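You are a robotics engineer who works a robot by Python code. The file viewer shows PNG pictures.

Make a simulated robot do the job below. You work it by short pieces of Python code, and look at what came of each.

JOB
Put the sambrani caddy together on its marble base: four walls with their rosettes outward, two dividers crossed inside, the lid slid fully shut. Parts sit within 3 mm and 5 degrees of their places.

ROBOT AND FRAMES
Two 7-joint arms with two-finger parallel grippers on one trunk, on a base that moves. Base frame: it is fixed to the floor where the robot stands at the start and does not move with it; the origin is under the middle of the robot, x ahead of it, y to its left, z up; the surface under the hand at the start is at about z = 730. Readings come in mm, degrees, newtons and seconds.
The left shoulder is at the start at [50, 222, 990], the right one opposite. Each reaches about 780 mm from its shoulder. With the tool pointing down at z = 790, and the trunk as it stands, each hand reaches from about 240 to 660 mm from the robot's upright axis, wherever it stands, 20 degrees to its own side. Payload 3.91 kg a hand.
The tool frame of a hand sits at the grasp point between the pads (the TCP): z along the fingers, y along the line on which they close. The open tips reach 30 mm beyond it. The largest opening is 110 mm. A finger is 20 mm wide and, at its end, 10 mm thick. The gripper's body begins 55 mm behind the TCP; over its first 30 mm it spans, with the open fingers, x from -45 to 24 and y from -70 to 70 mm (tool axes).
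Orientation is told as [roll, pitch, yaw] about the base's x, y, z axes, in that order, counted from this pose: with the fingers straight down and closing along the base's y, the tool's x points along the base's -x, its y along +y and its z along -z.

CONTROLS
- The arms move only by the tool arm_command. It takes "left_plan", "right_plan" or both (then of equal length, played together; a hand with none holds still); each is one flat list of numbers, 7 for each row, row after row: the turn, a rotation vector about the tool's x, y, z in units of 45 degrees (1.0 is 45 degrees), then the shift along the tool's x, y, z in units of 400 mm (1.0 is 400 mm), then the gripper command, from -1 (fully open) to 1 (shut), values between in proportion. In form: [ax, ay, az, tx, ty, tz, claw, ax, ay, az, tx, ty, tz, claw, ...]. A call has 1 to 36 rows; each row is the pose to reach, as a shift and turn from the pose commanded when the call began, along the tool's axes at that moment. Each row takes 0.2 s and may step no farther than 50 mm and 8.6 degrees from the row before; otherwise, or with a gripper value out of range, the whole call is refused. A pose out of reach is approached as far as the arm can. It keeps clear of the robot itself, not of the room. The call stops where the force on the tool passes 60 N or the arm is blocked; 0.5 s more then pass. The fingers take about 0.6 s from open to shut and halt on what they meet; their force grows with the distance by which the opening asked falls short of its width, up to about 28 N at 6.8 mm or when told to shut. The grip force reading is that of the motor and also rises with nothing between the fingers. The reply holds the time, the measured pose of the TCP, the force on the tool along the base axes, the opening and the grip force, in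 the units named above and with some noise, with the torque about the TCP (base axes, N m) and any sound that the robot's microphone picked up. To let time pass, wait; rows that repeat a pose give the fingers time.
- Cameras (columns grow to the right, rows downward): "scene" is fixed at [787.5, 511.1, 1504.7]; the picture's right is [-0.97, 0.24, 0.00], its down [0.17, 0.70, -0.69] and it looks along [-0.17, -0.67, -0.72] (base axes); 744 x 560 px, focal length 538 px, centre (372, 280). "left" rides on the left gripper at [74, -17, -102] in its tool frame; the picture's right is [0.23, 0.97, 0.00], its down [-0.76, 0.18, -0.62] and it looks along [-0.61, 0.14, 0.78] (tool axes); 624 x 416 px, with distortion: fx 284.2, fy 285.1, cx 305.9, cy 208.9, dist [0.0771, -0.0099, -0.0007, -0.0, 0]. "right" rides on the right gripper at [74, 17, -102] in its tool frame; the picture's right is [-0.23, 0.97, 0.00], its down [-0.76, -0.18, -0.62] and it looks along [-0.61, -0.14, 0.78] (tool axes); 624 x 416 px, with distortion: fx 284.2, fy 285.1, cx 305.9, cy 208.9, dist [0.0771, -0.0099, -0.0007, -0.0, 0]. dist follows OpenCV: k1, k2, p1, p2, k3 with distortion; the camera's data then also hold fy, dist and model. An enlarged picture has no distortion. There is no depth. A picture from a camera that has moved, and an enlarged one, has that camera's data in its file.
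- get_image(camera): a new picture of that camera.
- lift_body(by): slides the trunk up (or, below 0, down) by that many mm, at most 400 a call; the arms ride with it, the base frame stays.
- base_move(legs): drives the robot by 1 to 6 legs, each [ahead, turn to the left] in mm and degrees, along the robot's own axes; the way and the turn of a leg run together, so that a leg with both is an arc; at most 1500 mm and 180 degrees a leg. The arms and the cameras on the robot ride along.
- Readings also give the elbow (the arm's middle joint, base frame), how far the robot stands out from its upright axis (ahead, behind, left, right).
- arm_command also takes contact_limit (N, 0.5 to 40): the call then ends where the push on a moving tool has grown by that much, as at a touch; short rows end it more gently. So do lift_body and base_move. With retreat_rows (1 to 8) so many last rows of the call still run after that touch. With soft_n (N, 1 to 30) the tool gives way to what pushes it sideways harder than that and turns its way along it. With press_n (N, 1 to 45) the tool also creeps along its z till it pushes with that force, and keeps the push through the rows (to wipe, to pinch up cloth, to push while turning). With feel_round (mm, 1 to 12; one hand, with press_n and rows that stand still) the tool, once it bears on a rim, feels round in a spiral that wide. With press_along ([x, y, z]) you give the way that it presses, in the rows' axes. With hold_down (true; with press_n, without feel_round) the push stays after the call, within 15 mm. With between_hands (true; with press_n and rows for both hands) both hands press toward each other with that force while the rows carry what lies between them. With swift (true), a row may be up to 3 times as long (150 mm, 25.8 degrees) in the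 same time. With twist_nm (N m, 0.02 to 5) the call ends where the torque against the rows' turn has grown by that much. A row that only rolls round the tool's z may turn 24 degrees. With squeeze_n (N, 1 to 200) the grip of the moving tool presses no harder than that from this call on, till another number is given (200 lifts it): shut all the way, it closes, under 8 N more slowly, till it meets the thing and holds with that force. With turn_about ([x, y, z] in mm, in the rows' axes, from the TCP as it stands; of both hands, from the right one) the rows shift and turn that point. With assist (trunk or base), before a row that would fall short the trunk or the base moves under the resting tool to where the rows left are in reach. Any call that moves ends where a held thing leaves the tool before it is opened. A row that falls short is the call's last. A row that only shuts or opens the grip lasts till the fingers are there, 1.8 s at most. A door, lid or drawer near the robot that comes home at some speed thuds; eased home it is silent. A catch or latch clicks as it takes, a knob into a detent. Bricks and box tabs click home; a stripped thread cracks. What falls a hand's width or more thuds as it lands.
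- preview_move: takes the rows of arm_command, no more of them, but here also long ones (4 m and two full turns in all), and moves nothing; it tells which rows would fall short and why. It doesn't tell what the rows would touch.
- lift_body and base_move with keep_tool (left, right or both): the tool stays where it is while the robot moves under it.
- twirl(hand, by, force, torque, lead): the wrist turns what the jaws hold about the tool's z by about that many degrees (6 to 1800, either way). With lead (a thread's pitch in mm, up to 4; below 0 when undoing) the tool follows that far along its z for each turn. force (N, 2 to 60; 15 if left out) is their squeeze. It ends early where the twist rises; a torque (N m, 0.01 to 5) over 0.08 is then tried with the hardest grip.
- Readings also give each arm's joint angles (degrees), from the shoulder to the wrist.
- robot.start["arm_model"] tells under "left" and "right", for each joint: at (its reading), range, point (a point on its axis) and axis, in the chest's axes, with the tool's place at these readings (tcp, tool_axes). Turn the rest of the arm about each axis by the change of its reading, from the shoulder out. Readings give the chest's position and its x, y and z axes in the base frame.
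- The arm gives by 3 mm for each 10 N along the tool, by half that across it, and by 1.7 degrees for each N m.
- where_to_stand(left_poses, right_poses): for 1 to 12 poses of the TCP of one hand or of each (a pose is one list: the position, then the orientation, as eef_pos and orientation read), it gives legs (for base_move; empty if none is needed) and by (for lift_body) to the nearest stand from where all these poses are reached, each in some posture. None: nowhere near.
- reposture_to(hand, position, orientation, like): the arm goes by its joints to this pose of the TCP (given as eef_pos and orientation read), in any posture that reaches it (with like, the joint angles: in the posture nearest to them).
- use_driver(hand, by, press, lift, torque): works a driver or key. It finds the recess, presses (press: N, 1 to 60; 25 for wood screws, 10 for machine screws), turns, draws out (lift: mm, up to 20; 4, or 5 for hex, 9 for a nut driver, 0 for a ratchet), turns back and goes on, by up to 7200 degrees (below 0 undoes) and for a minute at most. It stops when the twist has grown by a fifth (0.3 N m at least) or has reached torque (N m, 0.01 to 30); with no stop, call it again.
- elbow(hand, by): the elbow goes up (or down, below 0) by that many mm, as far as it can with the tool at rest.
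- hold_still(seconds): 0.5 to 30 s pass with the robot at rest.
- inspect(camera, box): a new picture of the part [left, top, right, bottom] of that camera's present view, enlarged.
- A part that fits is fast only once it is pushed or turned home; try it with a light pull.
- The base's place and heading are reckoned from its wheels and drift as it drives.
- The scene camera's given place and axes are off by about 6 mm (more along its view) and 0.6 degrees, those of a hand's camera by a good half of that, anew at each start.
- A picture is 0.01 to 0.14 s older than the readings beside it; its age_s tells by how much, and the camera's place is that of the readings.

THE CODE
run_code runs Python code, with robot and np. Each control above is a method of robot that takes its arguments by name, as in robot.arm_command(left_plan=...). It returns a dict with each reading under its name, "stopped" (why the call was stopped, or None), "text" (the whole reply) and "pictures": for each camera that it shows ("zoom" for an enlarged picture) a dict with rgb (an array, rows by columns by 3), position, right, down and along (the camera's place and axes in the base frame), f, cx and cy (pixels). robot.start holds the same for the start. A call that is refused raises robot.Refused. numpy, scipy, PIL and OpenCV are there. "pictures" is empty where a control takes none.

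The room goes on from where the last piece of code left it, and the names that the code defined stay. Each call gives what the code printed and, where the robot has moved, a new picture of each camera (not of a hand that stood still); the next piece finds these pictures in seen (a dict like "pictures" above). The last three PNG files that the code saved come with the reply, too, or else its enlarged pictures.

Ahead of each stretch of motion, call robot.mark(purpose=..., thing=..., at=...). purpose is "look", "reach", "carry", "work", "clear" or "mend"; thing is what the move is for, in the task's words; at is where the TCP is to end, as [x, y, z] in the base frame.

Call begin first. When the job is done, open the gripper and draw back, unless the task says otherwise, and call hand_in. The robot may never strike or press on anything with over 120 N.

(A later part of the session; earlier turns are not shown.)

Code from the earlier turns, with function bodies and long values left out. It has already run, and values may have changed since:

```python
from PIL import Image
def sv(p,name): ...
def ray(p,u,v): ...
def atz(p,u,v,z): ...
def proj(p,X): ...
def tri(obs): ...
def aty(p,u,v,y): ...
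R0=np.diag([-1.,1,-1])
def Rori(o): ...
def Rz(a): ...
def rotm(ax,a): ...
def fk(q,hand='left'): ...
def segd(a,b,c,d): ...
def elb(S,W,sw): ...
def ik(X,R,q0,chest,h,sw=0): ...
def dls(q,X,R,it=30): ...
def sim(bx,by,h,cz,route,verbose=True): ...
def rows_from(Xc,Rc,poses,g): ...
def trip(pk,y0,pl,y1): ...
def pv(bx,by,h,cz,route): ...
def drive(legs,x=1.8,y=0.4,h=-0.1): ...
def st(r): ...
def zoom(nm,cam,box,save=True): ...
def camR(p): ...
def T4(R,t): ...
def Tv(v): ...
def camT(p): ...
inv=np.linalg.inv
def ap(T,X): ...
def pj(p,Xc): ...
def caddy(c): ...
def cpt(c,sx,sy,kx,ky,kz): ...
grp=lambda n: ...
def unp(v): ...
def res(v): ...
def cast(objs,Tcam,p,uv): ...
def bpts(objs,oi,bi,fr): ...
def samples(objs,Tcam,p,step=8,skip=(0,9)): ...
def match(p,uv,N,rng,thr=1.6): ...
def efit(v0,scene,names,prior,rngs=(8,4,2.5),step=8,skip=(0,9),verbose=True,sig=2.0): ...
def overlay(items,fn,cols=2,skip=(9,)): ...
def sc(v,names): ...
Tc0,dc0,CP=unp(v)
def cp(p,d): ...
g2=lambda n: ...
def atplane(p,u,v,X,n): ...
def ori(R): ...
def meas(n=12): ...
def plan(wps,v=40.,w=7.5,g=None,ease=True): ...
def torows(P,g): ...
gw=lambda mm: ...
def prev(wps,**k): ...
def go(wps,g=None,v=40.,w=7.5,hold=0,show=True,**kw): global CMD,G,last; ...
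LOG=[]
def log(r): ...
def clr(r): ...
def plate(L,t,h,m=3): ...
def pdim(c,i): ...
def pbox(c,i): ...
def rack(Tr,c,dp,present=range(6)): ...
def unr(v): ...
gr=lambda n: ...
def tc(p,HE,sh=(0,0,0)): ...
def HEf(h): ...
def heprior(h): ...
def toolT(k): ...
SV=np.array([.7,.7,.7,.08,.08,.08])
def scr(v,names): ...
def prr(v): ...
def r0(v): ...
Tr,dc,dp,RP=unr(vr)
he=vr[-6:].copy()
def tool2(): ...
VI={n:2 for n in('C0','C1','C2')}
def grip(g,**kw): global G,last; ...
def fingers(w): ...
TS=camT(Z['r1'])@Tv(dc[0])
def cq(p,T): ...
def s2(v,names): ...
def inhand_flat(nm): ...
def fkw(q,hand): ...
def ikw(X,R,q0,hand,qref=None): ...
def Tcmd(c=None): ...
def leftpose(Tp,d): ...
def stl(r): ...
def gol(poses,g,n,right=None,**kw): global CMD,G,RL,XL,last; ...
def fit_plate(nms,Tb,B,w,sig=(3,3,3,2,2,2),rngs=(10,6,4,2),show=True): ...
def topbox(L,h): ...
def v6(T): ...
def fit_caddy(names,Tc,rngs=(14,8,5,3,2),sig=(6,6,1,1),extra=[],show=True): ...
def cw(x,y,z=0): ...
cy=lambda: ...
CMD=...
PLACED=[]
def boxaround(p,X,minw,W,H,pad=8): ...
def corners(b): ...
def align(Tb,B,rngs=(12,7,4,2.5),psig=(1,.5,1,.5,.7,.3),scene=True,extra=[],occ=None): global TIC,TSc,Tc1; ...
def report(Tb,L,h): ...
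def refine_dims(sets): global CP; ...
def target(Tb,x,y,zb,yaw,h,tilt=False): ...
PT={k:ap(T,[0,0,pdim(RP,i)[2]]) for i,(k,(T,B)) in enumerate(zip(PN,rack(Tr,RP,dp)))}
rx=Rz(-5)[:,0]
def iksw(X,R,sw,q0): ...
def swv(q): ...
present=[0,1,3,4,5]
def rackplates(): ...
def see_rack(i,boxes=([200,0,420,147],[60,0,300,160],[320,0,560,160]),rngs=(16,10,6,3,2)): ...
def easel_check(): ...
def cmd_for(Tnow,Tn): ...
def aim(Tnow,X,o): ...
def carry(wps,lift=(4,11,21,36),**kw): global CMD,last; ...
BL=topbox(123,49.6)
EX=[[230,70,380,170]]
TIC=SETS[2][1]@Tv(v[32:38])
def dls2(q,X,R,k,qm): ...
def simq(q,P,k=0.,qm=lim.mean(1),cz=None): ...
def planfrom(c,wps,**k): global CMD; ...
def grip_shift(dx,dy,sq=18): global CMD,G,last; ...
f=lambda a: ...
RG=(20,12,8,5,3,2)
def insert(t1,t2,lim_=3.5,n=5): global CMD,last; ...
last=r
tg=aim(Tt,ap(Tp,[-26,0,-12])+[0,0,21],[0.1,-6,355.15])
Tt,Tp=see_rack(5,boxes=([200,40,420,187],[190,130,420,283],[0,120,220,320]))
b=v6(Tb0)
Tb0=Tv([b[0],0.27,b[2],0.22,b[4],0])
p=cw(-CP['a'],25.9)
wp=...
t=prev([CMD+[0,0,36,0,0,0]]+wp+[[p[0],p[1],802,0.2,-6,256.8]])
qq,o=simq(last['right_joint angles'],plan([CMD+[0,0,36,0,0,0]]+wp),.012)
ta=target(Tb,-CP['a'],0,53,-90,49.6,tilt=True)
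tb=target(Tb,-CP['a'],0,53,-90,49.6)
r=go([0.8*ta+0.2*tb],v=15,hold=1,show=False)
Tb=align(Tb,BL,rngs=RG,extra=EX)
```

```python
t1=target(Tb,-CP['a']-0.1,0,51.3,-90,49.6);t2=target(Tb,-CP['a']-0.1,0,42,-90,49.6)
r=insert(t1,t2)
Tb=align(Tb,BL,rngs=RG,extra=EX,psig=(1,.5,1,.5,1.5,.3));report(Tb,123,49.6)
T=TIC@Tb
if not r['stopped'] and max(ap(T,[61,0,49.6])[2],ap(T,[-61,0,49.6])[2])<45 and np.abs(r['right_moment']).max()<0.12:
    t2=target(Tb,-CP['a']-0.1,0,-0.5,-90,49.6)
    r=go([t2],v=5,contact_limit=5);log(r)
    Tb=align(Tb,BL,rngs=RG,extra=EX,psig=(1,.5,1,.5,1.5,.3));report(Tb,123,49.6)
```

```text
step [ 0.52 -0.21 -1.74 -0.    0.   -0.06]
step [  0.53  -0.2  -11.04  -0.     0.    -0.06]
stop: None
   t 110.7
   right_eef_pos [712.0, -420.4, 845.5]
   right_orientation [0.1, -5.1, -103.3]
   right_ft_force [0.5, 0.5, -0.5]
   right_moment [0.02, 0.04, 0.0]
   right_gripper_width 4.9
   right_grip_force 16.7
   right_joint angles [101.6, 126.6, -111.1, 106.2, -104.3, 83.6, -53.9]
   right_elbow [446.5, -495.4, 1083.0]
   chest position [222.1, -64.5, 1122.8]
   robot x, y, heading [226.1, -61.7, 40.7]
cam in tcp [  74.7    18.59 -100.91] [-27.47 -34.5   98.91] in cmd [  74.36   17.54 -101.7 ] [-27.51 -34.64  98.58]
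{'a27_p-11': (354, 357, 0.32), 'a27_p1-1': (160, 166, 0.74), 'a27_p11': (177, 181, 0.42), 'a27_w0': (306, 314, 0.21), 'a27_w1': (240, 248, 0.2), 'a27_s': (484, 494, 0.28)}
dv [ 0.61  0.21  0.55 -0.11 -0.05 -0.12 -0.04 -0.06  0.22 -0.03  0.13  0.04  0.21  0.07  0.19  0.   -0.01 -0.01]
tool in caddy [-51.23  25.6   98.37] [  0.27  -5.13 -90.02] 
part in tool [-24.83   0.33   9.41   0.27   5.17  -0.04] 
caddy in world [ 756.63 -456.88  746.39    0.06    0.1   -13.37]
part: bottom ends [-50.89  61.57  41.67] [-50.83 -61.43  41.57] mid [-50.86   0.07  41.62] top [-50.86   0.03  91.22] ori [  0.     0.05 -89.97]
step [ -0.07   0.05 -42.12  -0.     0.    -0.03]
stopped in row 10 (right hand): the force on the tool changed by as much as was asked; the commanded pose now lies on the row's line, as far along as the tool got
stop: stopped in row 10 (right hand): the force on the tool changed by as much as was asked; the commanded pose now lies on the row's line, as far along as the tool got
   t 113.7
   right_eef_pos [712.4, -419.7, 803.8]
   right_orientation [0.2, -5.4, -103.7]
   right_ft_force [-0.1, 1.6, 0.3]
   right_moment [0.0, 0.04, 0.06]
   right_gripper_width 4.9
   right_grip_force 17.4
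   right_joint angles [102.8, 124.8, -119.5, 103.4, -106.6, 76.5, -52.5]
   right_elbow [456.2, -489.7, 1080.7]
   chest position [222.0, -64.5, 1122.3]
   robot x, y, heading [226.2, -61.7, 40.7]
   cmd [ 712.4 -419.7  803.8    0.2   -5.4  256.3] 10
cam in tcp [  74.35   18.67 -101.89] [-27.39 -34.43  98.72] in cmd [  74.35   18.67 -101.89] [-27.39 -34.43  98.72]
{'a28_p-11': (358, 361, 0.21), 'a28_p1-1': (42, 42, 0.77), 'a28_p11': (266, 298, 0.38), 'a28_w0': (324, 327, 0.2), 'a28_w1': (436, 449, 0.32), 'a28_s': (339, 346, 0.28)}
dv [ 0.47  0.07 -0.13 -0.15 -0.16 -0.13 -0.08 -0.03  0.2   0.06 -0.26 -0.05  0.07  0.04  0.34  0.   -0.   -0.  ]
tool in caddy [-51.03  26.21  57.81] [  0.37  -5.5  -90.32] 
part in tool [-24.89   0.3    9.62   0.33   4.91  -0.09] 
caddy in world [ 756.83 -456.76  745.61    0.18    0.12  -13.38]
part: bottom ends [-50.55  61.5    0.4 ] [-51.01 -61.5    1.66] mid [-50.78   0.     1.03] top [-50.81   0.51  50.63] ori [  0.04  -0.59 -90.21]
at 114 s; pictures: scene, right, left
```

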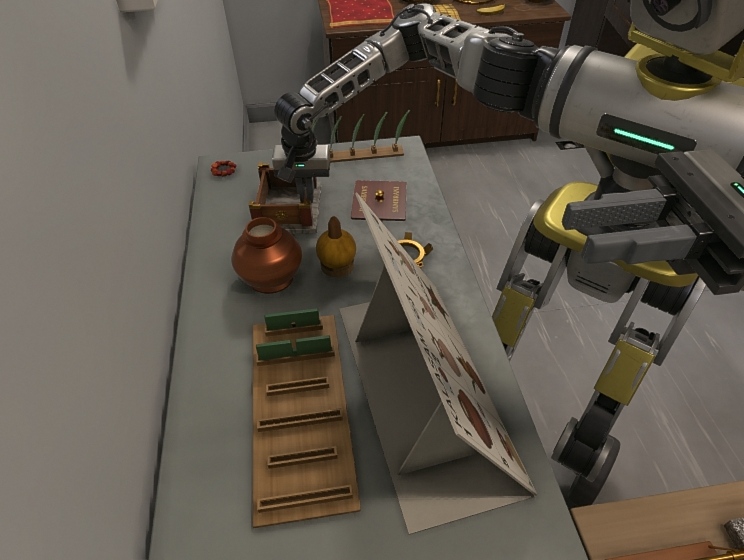

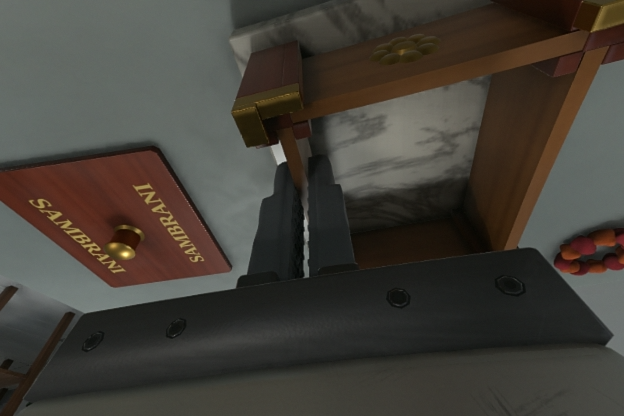

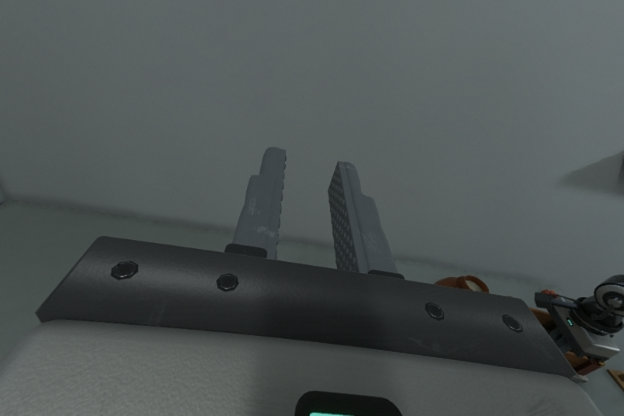

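```python
robot.mark(purpose='clear',thing='second long wall',at=[712,-420,850])
r=grip(gw(24));log(r)
Tb=align(Tb,BL,rngs=RG,extra=EX+[[230,150,400,275]],psig=(1,.5,1,.5,1.5,.3));report(Tb,123,49.6)
PLACED.append((T4(Rz(90),[-CP['a'],0,0]),plate(123,6,49.6,5)))
CMD[:3]=toolT(-1)[:3,3];CMD[3:]=[0.3,-5.0,256.5];print(ori(toolT(-1)[:3,:3]))
g5=PT['D2']+rx*20+[0,0,8];print(g5)
wp=[[CMD[0],CMD[1],852,0.3,-5,256.5],[735,-385,905,0,-3,245],[785,-270,918,0,0,220],[812,-130,905,0,0,192],[g5[0],g5[1],865,0,0,175]]
qq,o=simq(last['right_joint angles'],plan(wp+[[*g5,0,0,175]]),.012);print(qq,o.T.round(),sep='\n');print(prev(wp+[[*g5,0,0,175]]))
```

```text
stop: None
   t 114.2
   right_eef_pos [710.9, -420.9, 803.8]
   right_orientation [0.3, -4.9, -103.6]
   right_ft_force [0.2, -0.1, 0.2]
   right_moment [-0.02, -0.03, 0.01]
   right_gripper_width 24.3
   right_grip_force 0.0
   right_joint angles [102.9, 125.1, -119.6, 103.1, -106.2, 76.1, -53.1]
   right_elbow [454.6, -490.6, 1078.0]
   chest position [222.1, -64.5, 1122.3]
   robot x, y, heading [226.2, -61.7, 40.7]
cam in tcp [  73.67   19.17 -100.36] [-27.38 -34.56  98.74] in cmd [  71.31   17.68 -100.9 ] [-27.04 -34.07  98.76]
{'a29_p-1-1': (57, 57, 0.08), 'a29_p-11': (365, 370, 0.15), 'a29_p1-1': (41, 41, 0.79), 'a29_p11': (243, 269, 0.52), 'a29_w0': (334, 336, 0.16), 'a29_w1': (439, 457, 0.31), 'a29_w2': (139, 139, 0.07), 'a29_s': (366, 372, 0.31)}
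dv [ 1.14  1.19  0.2  -0.1  -0.15 -0.05  1.18  0.   -0.72  0.15 -0.07 -0.04  0.07  0.02  0.25 -0.   -0.   -0.  ]
tool in caddy [-50.95  24.88  56.77] [  0.39  -5.02 -90.33] 
part in tool [-23.77   0.31   8.8    0.48   4.84  -0.14] 
caddy in world [ 755.69 -457.09  746.04    0.16    0.07  -13.3 ]
part: bottom ends [-50.62  61.77   0.3 ] [-51.   -61.23   0.68] mid [-50.81   0.27   0.49] top [-50.72   0.43  50.09] ori [ -0.1   -0.18 -90.18]
[   0.3    -4.87 -103.62]
[814.28 -41.23 793.92]
[ 77.25  59.39 -98.2   84.24 -94.81  70.32  71.65]
[[ 84.  87.  90.  91.  91.  91.  90.  89.  88.  87.  86.  86.  85.  83.  81.  80.]
 [270. 274. 273. 265. 249. 233. 216. 200. 186. 174. 162. 151. 138. 122. 108. 102.]]
every row is in reach
at 114 s; pictures: scene, right, left
```

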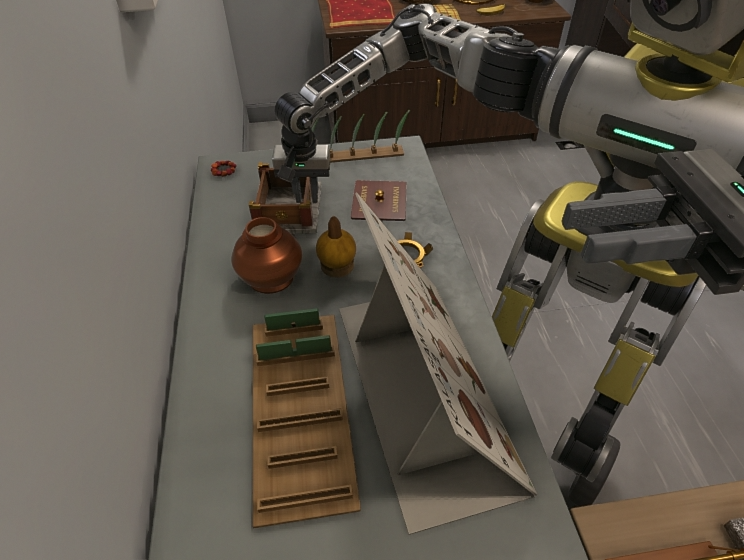

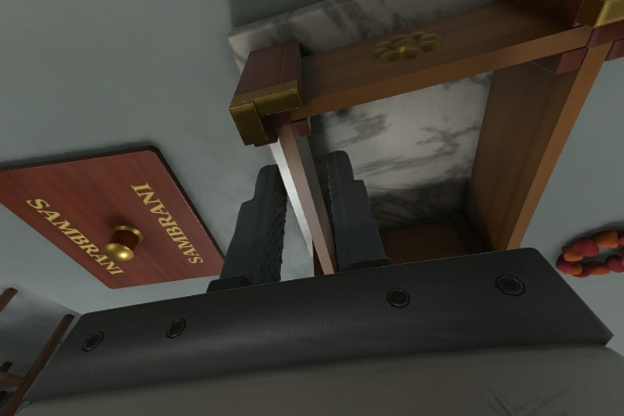

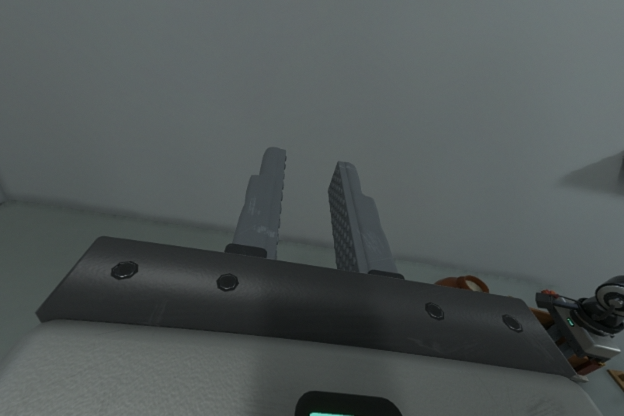

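```python
robot.mark(purpose='reach',thing='long divider',at=[float(x) for x in g5])
r=go(wp,g=gw(26));log(r);clr(r);print(swv(r['right_joint angles']))
print(simq(r['right_joint angles'],plan([[*g5,0,0,175]]),.012)[1].T)
Tt,Tp=see_rack(1,boxes=([200,20,420,167],[190,100,420,253],[350,20,600,220]))
zoom('chk2','scene',[238,155,338,235])
```

```text
stop: None
   t 117.8
   right_eef_pos [815.7, -40.5, 863.8]
   right_orientation [0.0, 0.0, 174.9]
   right_ft_force [0.9, 0.3, -0.3]
   right_moment [-0.02, 0.0, 0.05]
   right_gripper_width 27.0
   right_grip_force 0.1
   right_joint angles [94.9, 61.3, -110.0, 88.4, -87.2, 74.5, 71.9]
   right_elbow [686.4, -287.7, 1133.7]
   chest position [222.0, -64.5, 1122.9]
   robot x, y, heading [226.1, -61.7, 40.7]
   cmd [814.28 -41.23 865.     0.     0.   175.  ] 14
cam in tcp [  76.23   17.19 -102.7 ] [-27.5  -34.51  98.82] in cmd [  77.55   16.48 -101.5 ] [-27.47 -34.54  98.91]
easel clearance (axis): upper 187 fore 137
76.81846564866012
[[ 75.99  73.63  72.6 ]
 [129.12 114.62 108.13]]
{'k30_0': (210, 217, 0.38), 'k30_1': (186, 191, 0.39), 'k30_2': (113, 113, 0.38)}
dv [ 0.05 -0.24 -1.53  0.06  0.02  0.05]
panel top in tool [-22.57   0.95  79.73] tool [816.89 -40.5  865.66] [ -0.01   0.02 174.81]
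at 118 s; pictures: scene, right, ov.png, chk2.png
```

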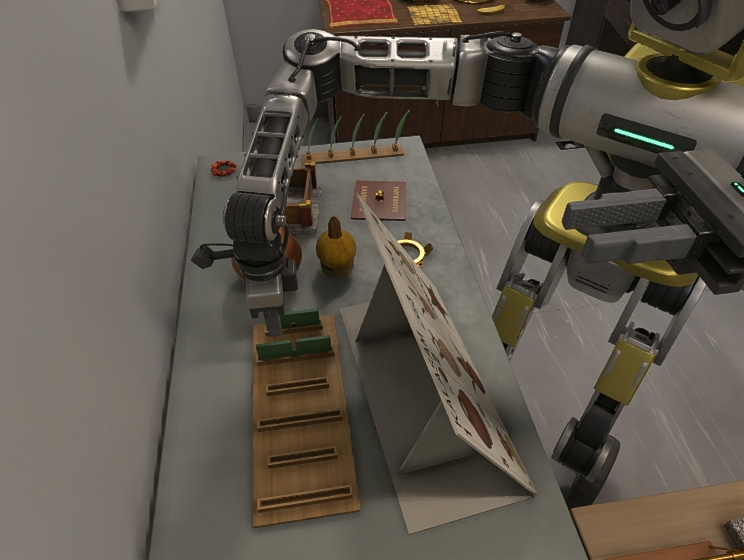

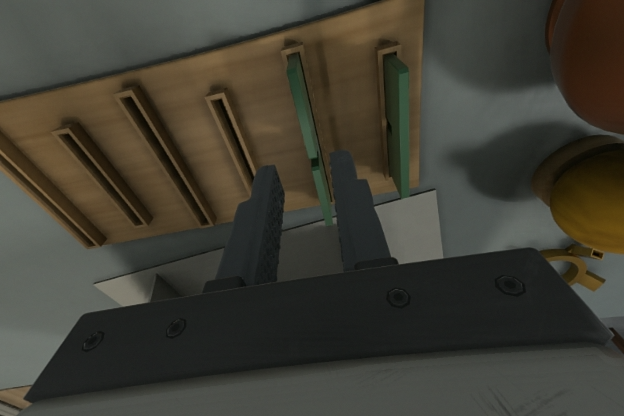

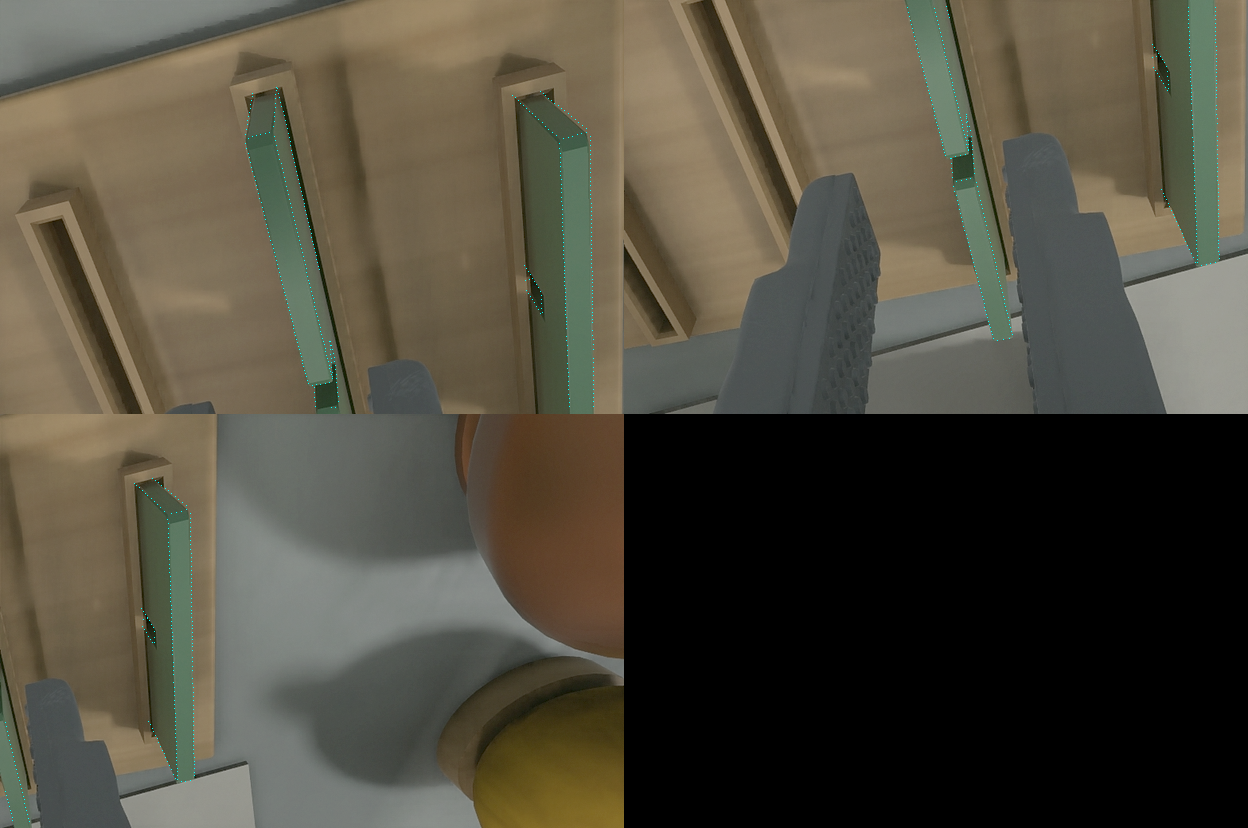

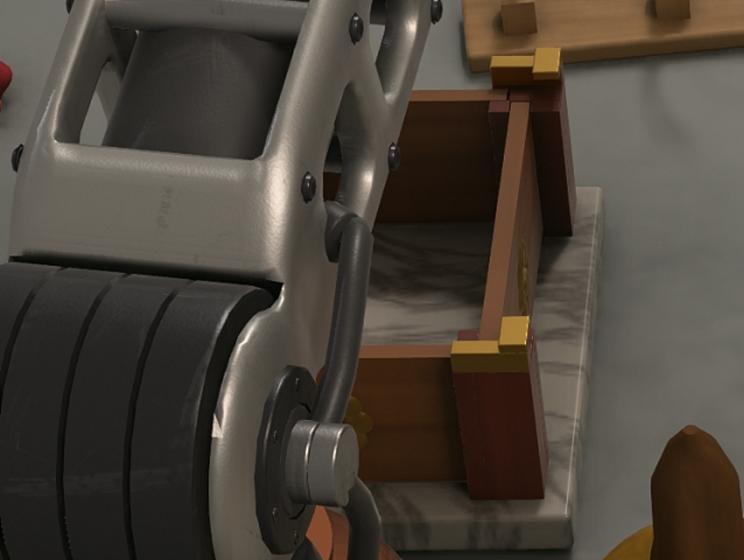

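```python
_samples=samples
def samples(objs,Tcam,p,step=8,skip=(0,9)):
    S=_samples(objs,Tcam,p,step,skip)
    if S is None or not len(S[0]):return S
    m=np.ones(len(S[0]),bool)
    for i,(o,b,f) in enumerate(zip(*S[:3])):
        B=objs[o][1][b]
        if B[6] in(6,7):
            a=int(np.argmax((f>1e-9)&(f<1-1e-9)));L=B[2*a+1]-B[2*a]
            if a==(1 if B[6]==6 else 2) or min(f[a],1-f[a])*L<(2.5 if B[6]==6 else 5):m[i]=False
    return [x[m] for x in S]
RP['nw']=3.4
def pbox(c,i):
    L,t,h=pdim(c,i)
    if i>1:return plate(L,t,h)
    n=c['nw'];hm=h-23.5
    return np.array([[-L/2,-n,-t/2,t/2,0,h,6],[n,L/2,-t/2,t/2,0,h,6],[-n,n,-t/2,t/2,*((hm+.5,h) if i==0 else (0,hm-.5)),6]],float)
nn=['r1b','k30_0','k30_1','k30_2','k6_2','k7_2','E0'];ks=sorted({VI[n] for n in nn[1:]});kk=['Lds','Ldl','nw']
def s(v,names):
    c=dict(RP);c.update({k:RP[k]+x for k,x in zip(kk,v)});d=dp.copy();d[:2]+=v[3:11].reshape(2,4);o=rack(Tr,c,d,[0,1])
    return [(o,TS@Tv(v[11:17]) if n=='r1b' else toolT(VI[n])@Tv(v[17+6*ks.index(VI[n]):][:6])@HEf(he)) for n in names]
sg=np.r_[2,2,1,np.tile([1,.5,1,.3],2),1,1,1,.03,.03,.03,np.tile(SV,len(ks))]
v=efit(np.zeros(len(sg)),s,nn,lambda v:v/sg,rngs=(12,8,5,3,2),skip=(4,9));print(v[:11],efit.sd[:3])
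RP.update({k:RP[k]+x for k,x in zip(kk,v)});dp[:2]+=v[3:11].reshape(2,4);print(RP)
Tt,Tp=see_rack(1,boxes=([200,20,420,167],[190,100,420,253],[350,20,600,220]))
tg=aim(Tt,ap(Tp,[20,0,-12])+[0,0,20],[0,0,175.1]);print(tg)
r=go([tg],g=gw(18),v=30);log(r);clr(r)
Tt,Tp=see_rack(1,boxes=([200,40,420,187],[190,130,420,283],[350,30,624,260]))
```

```text
{'r1b': (282, 286, 0.28), 'k30_0': (171, 172, 0.57), 'k30_1': (154, 154, 0.52), 'k30_2': (93, 94, 0.42), 'k6_2': (125, 127, 0.41), 'k7_2': (84, 84, 0.3), 'E0': (206, 209, 0.3)}
[-0.11 -0.05  0.17 -0.01 -0.53  0.17  0.11  0.19  0.34  0.36 -0.01] [0.21 0.23 0.08]
{'pitch': np.float64(61.56231142159973), 'Ls': np.float64(92.95280523517155), 'Ll': np.float64(122.84288659825218), 't': np.float64(6.051917195985366), 'h': np.float64(51.32543572892465), 'hd': np.float64(48.821397414578634), 'hh': np.float64(16.15208839735914), 'cl': np.float64(1.3828083878762847), 'ce': np.float64(2.739424506707148), 'wt': np.float64(1.5424762177338966), 'Lds': np.float64(93.60008018958476), 'Ldl': np.float64(123.56610913556146), 'nw': np.float64(3.565891355430656)}
{'k31_0': (179, 179, 0.46), 'k31_1': (155, 155, 0.38), 'k31_2': (92, 92, 0.37)}
dv [ 0.91 -0.15 -2.17  0.16 -0.02 -0.01]
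panel top in tool [-23.19   0.88  80.39] tool [817.74 -40.66 866.3 ] [ -0.1   -0.02 174.87]
[811.03 -41.45 792.62   0.     0.   175.1 ]
stop: None
   t 119.1
   right_eef_pos [812.7, -42.2, 793.8]
   right_orientation [0.0, 0.0, 174.9]
   right_ft_force [0.9, 0.3, 0.3]
   right_moment [-0.04, 0.0, 0.0]
   right_gripper_width 18.2
   right_grip_force 0.1
   right_joint angles [87.7, 58.0, -113.7, 84.6, -88.8, 64.5, 72.2]
   right_elbow [692.6, -271.4, 1107.4]
   chest position [220.9, -62.7, 1122.9]
   robot x, y, heading [226.1, -61.7, 40.7]
   cmd [811.03 -41.45 792.62   0.     0.   175.1 ] 4
cam in tcp [  74.63   16.13 -101.7 ] [-27.57 -34.5   98.75] in cmd [  76.3    16.99 -102.88] [-27.52 -34.56  98.94]
easel clearance (axis): upper 165 fore 107
{'k32_0': (81, 82, 0.13), 'k32_1': (96, 101, 0.21), 'k32_2': (143, 143, 0.43)}
dv [ 0.41 -1.02 -1.29  0.05 -0.01  0.13]
panel top in tool [-19.04   0.21   9.03] tool [813.51 -40.92 794.94] [  0.01  -0.03 174.77]
at 119 s; pictures: scene, right, left, ov.png
```

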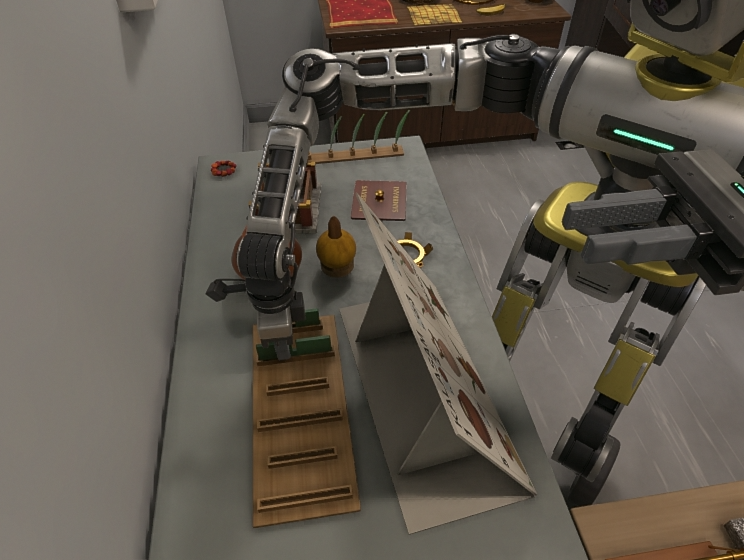

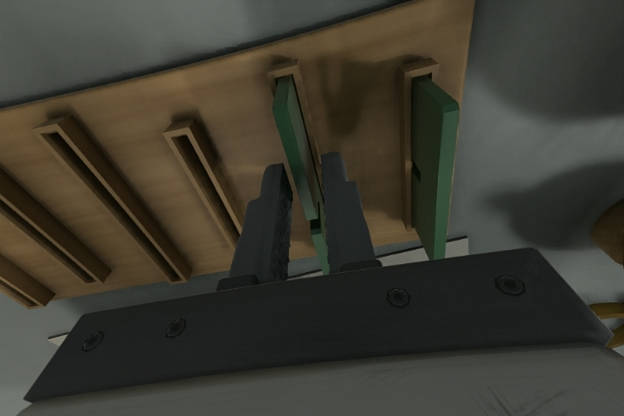

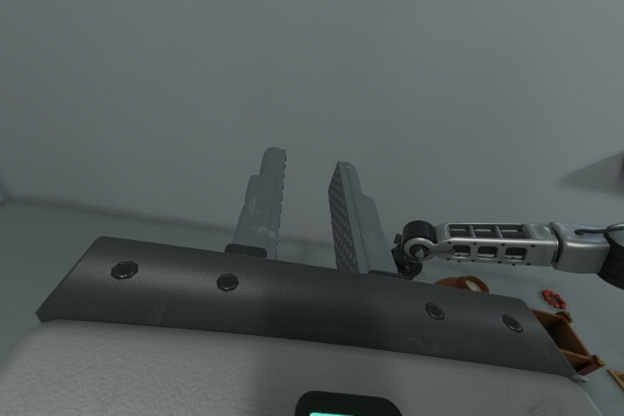

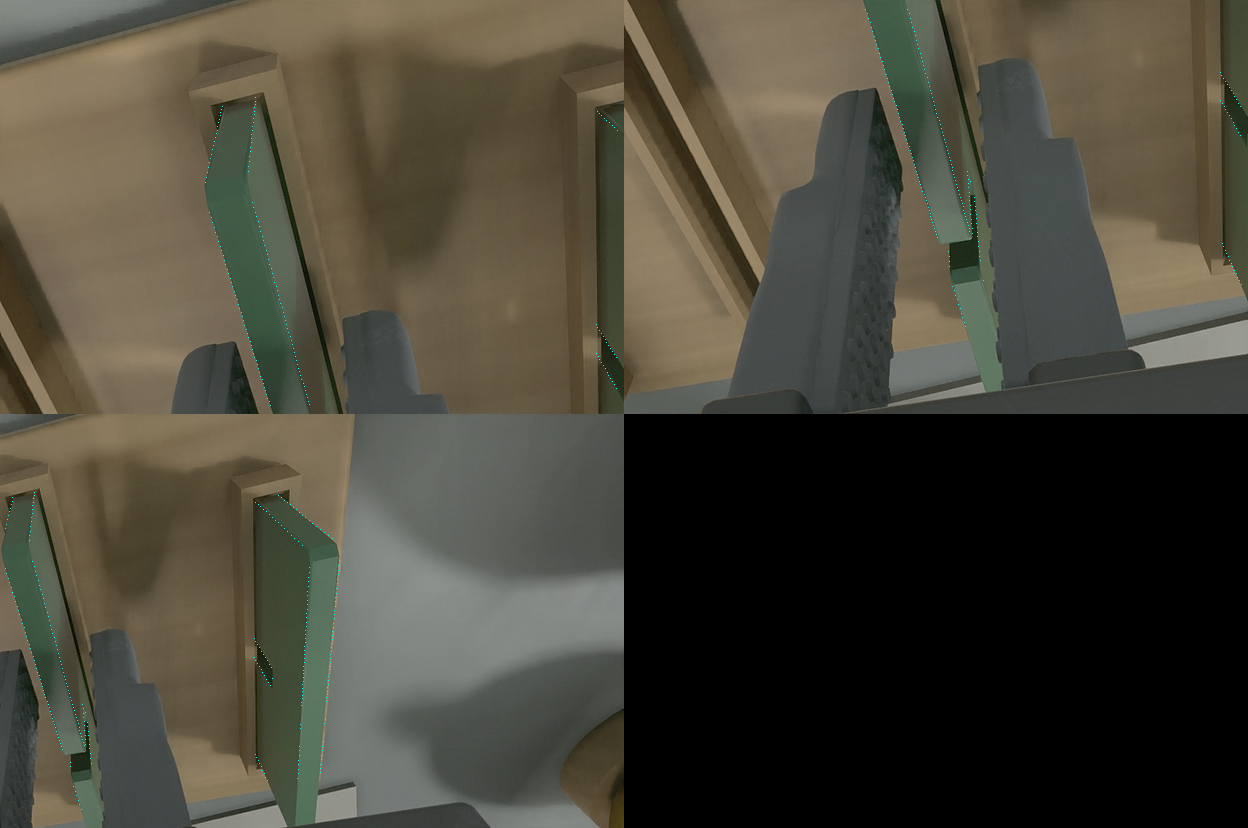

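```python
def divbox(L,h,upn,t=6.,n=3.55,d=None):
    d=h/2 if d is None else d
    return np.array([[-L/2,-n,-t/2,t/2,0,h,6],[n,L/2,-t/2,t/2,0,h,6],[-n,n,-t/2,t/2,*((d,h) if upn else (0,d)),6]],float)
p=cw(0,19)
wp=[[814,-60,890,0,0,179],[805,-170,940,0,0,205],[785,-300,940,0,0,238],[p[0]+2,p[1]+6,905,0.1,0,256.7],[p[0],p[1],868,0.2,0,256.7]]
t=prev([CMD+[0,0,36,0,0,0]]+wp+[[p[0],p[1],800,0.2,0,256.7]]);print(t)
if 'every row' in t and grip_shift(0,0):
    robot.mark(purpose='carry',thing='long divider',at=[p[0],p[1],802])
    r=carry(wp);present.remove(1)
    if not r['stopped']:
        BD=divbox(123.6,47,True)
        Tb=align(Tv([-19,0.3,8.5,0.25,0,0]),BD,rngs=RG,extra=EX);report(Tb,123.6,47)
        Image.open('ov.png').resize((1600,1200)).save('ovs.png')
```

```text
every row is in reach
grip 5.1 17.5 [-0.3, 0.6, -0.5]
stop: None
   t 124.8
   right_eef_pos [762.9, -439.6, 868.7]
   right_orientation [0.1, 0.0, -103.6]
   right_ft_force [-0.1, 0.2, -0.1]
   right_moment [0.0, 0.0, 0.0]
   right_gripper_width 5.1
   right_grip_force 16.9
   right_joint angles [109.1, 121.1, -109.1, 91.8, -99.9, 87.7, -63.5]
   right_elbow [476.2, -486.2, 1073.9]
   chest position [219.9, -63.8, 1124.0]
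   robot x, y, heading [226.1, -61.7, 40.7]
cam in tcp [  76.38   18.63 -100.57] [-27.44 -34.49  98.61] in cmd [  74.94   20.91 -101.23] [-27.3  -34.67  98.85]
easel clearance (axis): upper 290 fore 316
swivel 95.08668470755849
{'a33_p-11': (359, 366, 0.46), 'a33_p1-1': (279, 282, 0.59), 'a33_p11': (407, 436, 0.7), 'a33_w0': (368, 372, 0.3), 'a33_w1': (136, 136, 0.06), 'a33_s': (511, 519, 0.25)}
dv [ 0.57 -0.32  0.39  0.05 -0.07 -0.09  0.4  -0.19 -0.04 -0.23 -0.16  0.05  0.2   0.18 -0.09  0.   -0.   -0.  ]
tool in caddy [  2.29  19.45 121.66] [  0.06  -0.04 -90.22] 
part in tool [-18.6    0.11   8.46   0.02  -0.16   0.05] 
caddy in world [ 757.49 -456.91  746.26    0.06   -0.06  -13.33]
part: bottom ends [ 2.65 62.48 65.99] [  2.09 -61.12  66.43] mid [ 2.37  0.68 66.21] top [  2.35   0.85 113.21] ori [  0.03  -0.2  -90.26]
at 125 s; pictures: scene, right, left, ovs.png
```

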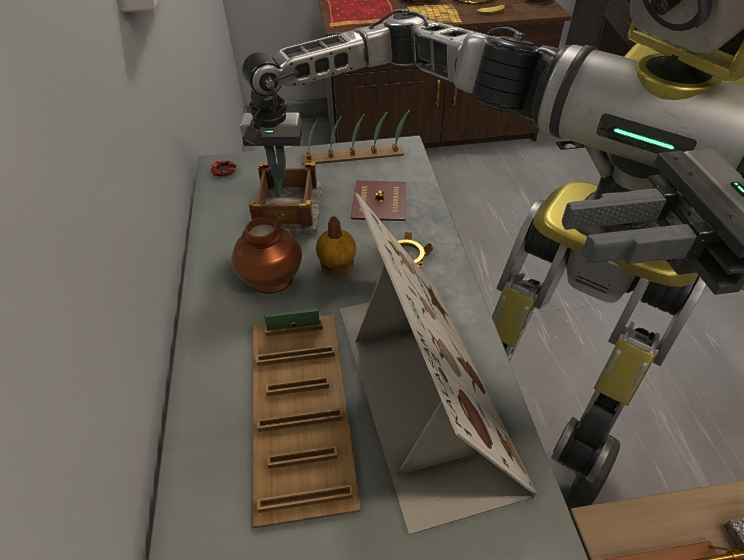

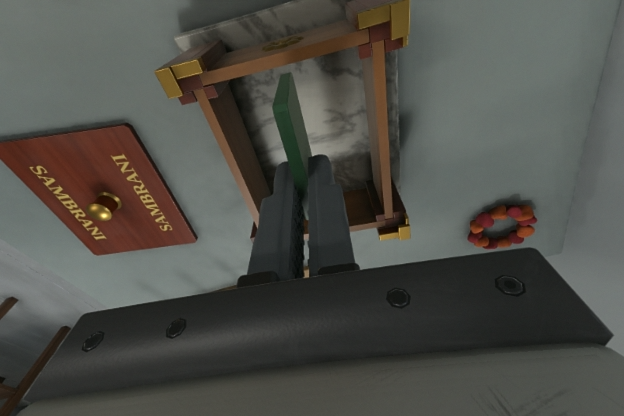

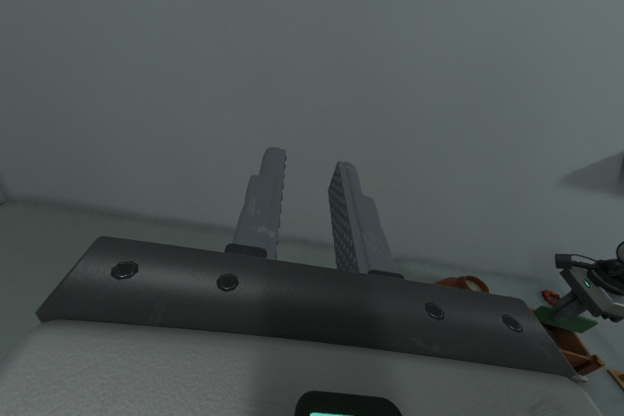

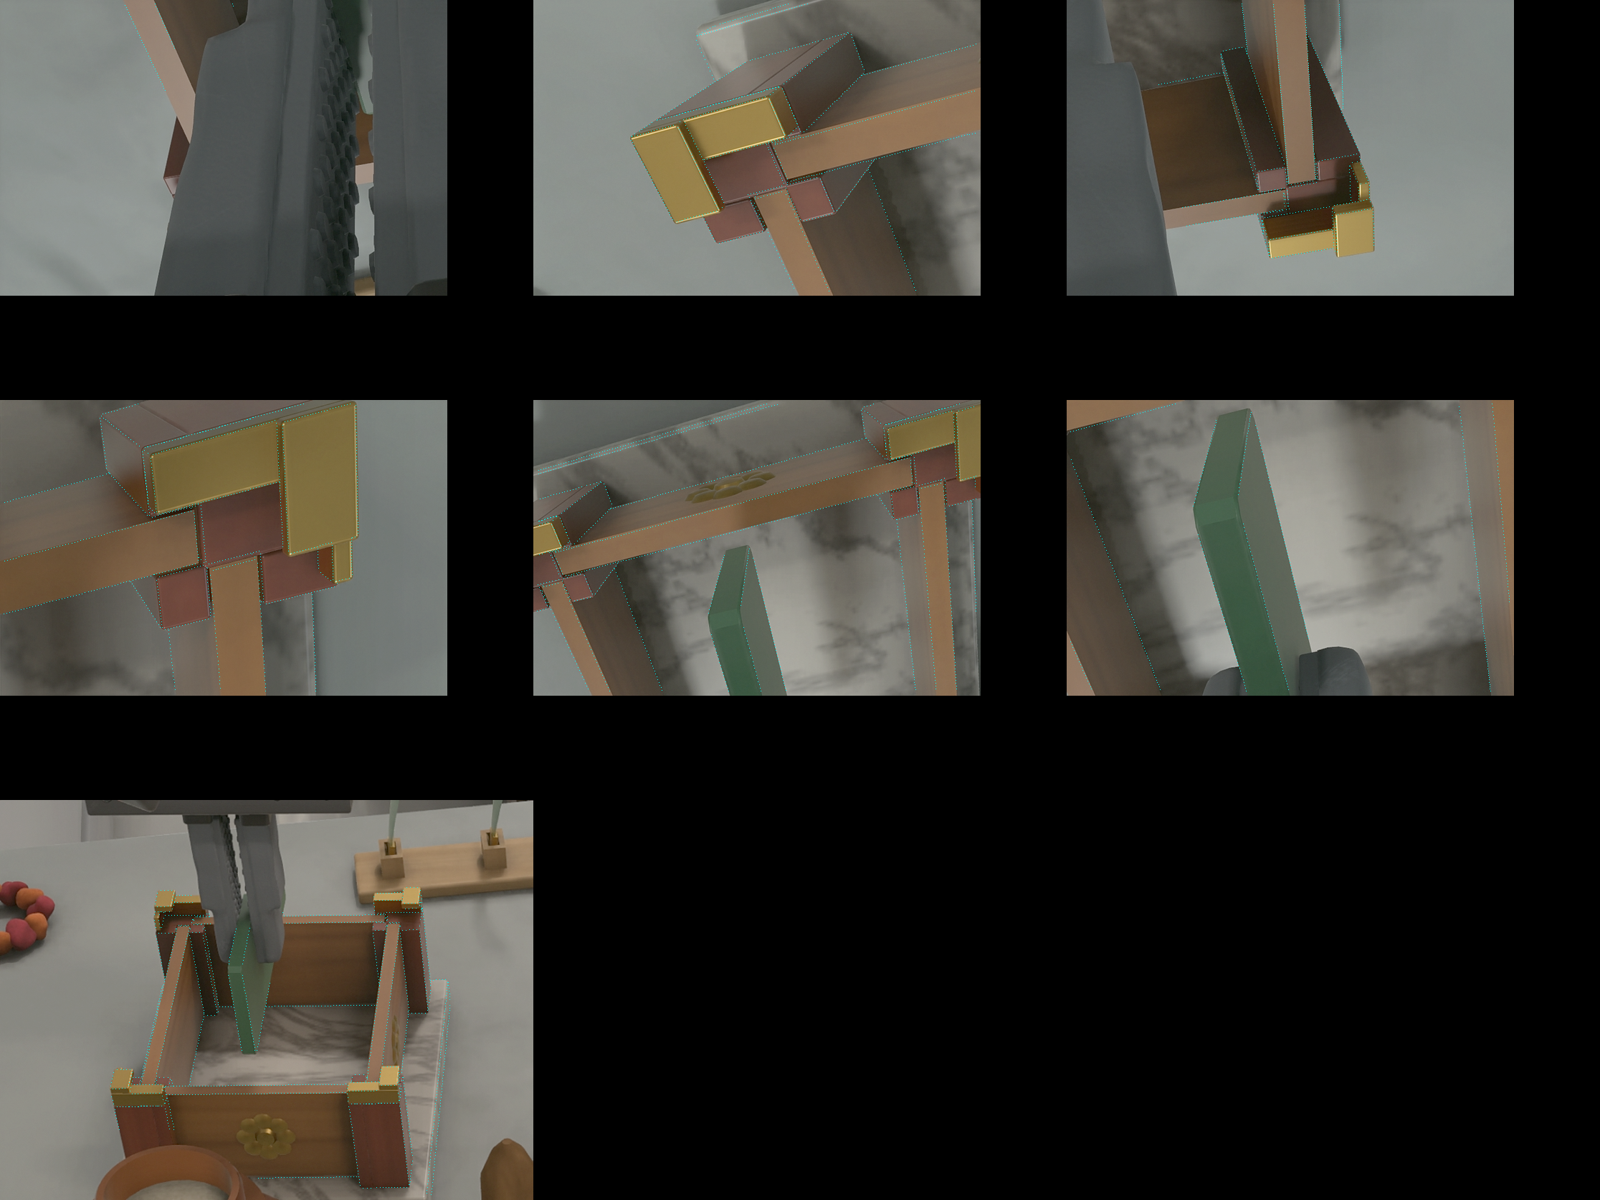

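```python
zoom('lid4','right',[0,110,230,265],False);VI['lid4']=len(LOG)-1;TIC_lid4=TIC.copy()
tg=target(Tb,0,0,53,-90,47)
r=go([tg],v=15,hold=1,show=False);log(r)
Tb=align(Tb,BD,rngs=RG,extra=EX);report(Tb,123.6,47)
m=ap(TIC@Tb,[0,0,47])
if abs(m[0])<1.5 and abs(m[1])<1.2:
    t1=target(Tb,0.3*m[0],0.3*m[1],51.3,-90,47);t2=target(Tb,0.3*m[0],0.3*m[1],40,-90,47)
    r=insert(t1,t2)
    Tb=align(Tb,BD,rngs=RG,extra=EX,psig=(1,.5,1,.5,1.5,.3));report(Tb,123.6,47)
```

```text
step [ -2.51  -0.11 -13.22   0.    -0.     0.26]
cam in tcp [  72.47   17.85 -102.2 ] [-27.37 -34.42  98.85] in cmd [  72.51   18.63 -102.05] [-27.24 -34.57  98.74]
{'a34_p-11': (364, 369, 0.48), 'a34_p1-1': (215, 216, 0.57), 'a34_p11': (414, 439, 0.73), 'a34_w0': (326, 332, 0.34), 'a34_w1': (136, 136, 0.09), 'a34_s': (529, 541, 0.29)}
dv [ 0.4   0.34 -0.39 -0.02 -0.11 -0.04  0.    0.01 -0.    0.   -0.01 -0.02  0.09  0.24  0.15  0.   -0.01 -0.  ]
tool in caddy [ -1.15  18.13 109.18] [  0.07  -0.04 -89.77] 
part in tool [-18.59   0.13   8.46   0.03  -0.17   0.03] 
caddy in world [ 756.79 -456.5   745.47    0.11    0.    -13.28]
part: bottom ends [-1.12 61.16 53.51] [ -0.69 -62.44  53.95] mid [-0.91 -0.64 53.73] top [ -0.94  -0.47 100.73] ori [  0.04  -0.21 -89.8 ]
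step [ 0.79  0.27 -2.43 -0.    0.   -0.2 ]
step [  0.82   0.28 -13.73  -0.     0.    -0.2 ]
stop: None
   t 127.2
   right_eef_pos [760.5, -437.6, 842.4]
   right_orientation [0.1, 0.0, -103.5]
   right_ft_force [-0.1, -0.2, -0.2]
   right_moment [-0.03, 0.02, -0.03]
   right_gripper_width 5.1
   right_grip_force 16.4
   right_joint angles [108.8, 120.9, -113.8, 91.1, -99.8, 82.7, -63.2]
   right_elbow [479.9, -482.4, 1072.2]
   chest position [220.0, -63.8, 1124.0]
   robot x, y, heading [226.1, -61.7, 40.7]
cam in tcp [  73.73   18.99 -101.57] [-27.31 -34.64  98.77] in cmd [  73.92   20.1  -102.87] [-27.18 -34.81  98.98]
{'a35_p-11': (356, 363, 0.4), 'a35_p1-1': (127, 132, 0.44), 'a35_p11': (425, 456, 0.52), 'a35_w0': (296, 303, 0.27), 'a35_w1': (136, 136, 0.13), 'a35_s': (552, 561, 0.29)}
dv [ 0.81  0.08 -0.23 -0.07 -0.17 -0.04 -0.08  0.    0.23 -0.    0.02 -0.05 -0.02  0.05  0.36  0.   -0.    0.  ]
tool in caddy [-0.16 19.79 96.49] [  0.13  -0.14 -90.27] 
part in tool [-18.67   0.13   8.69   0.03  -0.15  -0.02] 
caddy in world [ 756.87 -456.85  745.61    0.18    0.05  -13.28]
part: bottom ends [ 0.25 62.66 40.53] [ -0.28 -60.94  41.15] mid [-0.01  0.86 40.84] top [-0.1   1.1  87.84] ori [  0.1   -0.29 -90.24]
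at 127 s; pictures: scene, right, left
```

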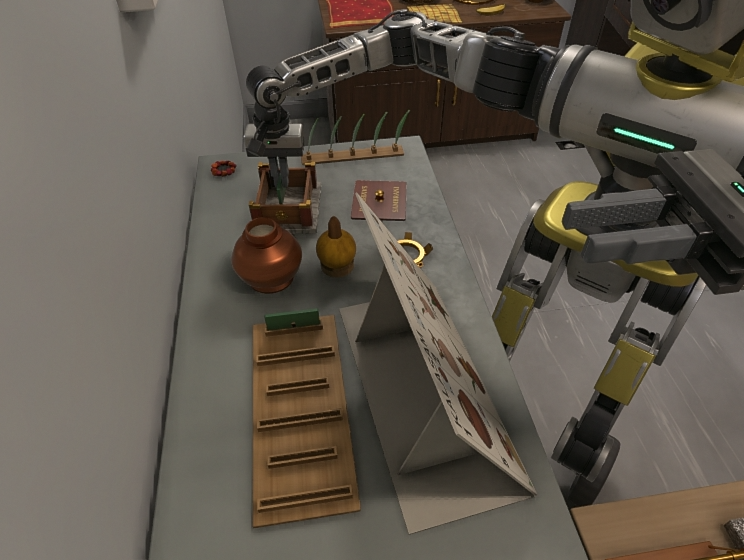

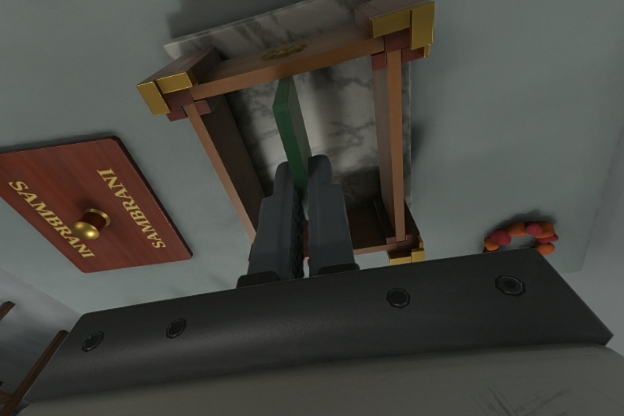

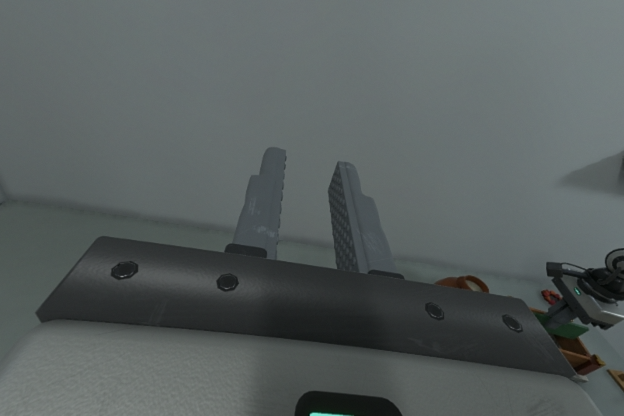

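```python
t2=target(Tb,0,0.3,-1.0,-90.1,47)
r=go([t2],v=5,contact_limit=4);log(r)
Tb=align(Tb,BD,rngs=RG,extra=EX,psig=(1,.5,1,.5,1.5,.3));report(Tb,123.6,47)
```

```text
step [ -0.09  -0.45 -41.84   0.    -0.     0.14]
stop: None
   t 129.4
   right_eef_pos [761.5, -437.9, 801.9]
   right_orientation [0.2, 0.0, -103.5]
   right_ft_force [-0.2, -0.3, 2.3]
   right_moment [-0.06, 0.01, 0.03]
   right_gripper_width 5.1
   right_grip_force 17.4
   right_joint angles [110.9, 119.7, -122.5, 88.0, -100.0, 75.7, -63.5]
   right_elbow [488.6, -481.4, 1065.2]
   chest position [220.7, -63.1, 1123.6]
   robot x, y, heading [226.1, -61.7, 40.7]
   cmd [ 759.77 -438.19  799.22    0.2    -0.    256.91] 10
cam in tcp [  73.2    18.26 -101.44] [-27.32 -34.77  98.75] in cmd [  73.75   20.41 -104.11] [-27.23 -34.9   99.13]
{'a36_p-11': (371, 380, 0.37), 'a36_p1-1': (25, 25, 0.72), 'a36_p11': (415, 470, 0.27), 'a36_w0': (169, 173, 0.27), 'a36_w1': (88, 88, 0.06), 'a36_s': (359, 365, 0.28)}
dv [ 1.08 -0.14  0.02  0.02 -0.12 -0.04 -0.    0.06 -0.42  0.01  0.4   0.09  0.07  0.06  0.3   0.   -0.    0.  ]
tool in caddy [ 0.22 19.68 55.73] [  0.1   -0.12 -90.28] 
part in tool [-18.68   0.19   8.27   0.04   0.25   0.06] 
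caddy in world [ 757.11 -457.38  745.88    0.11   -0.03  -13.28]
part: bottom ends [ 0.75 62.89  0.64] [  0.02 -60.71   0.36] mid [0.38 1.09 0.5 ] top [ 0.33  0.99 47.5 ] ori [  0.06   0.13 -90.34]
at 129 s; pictures: scene, right, left
```

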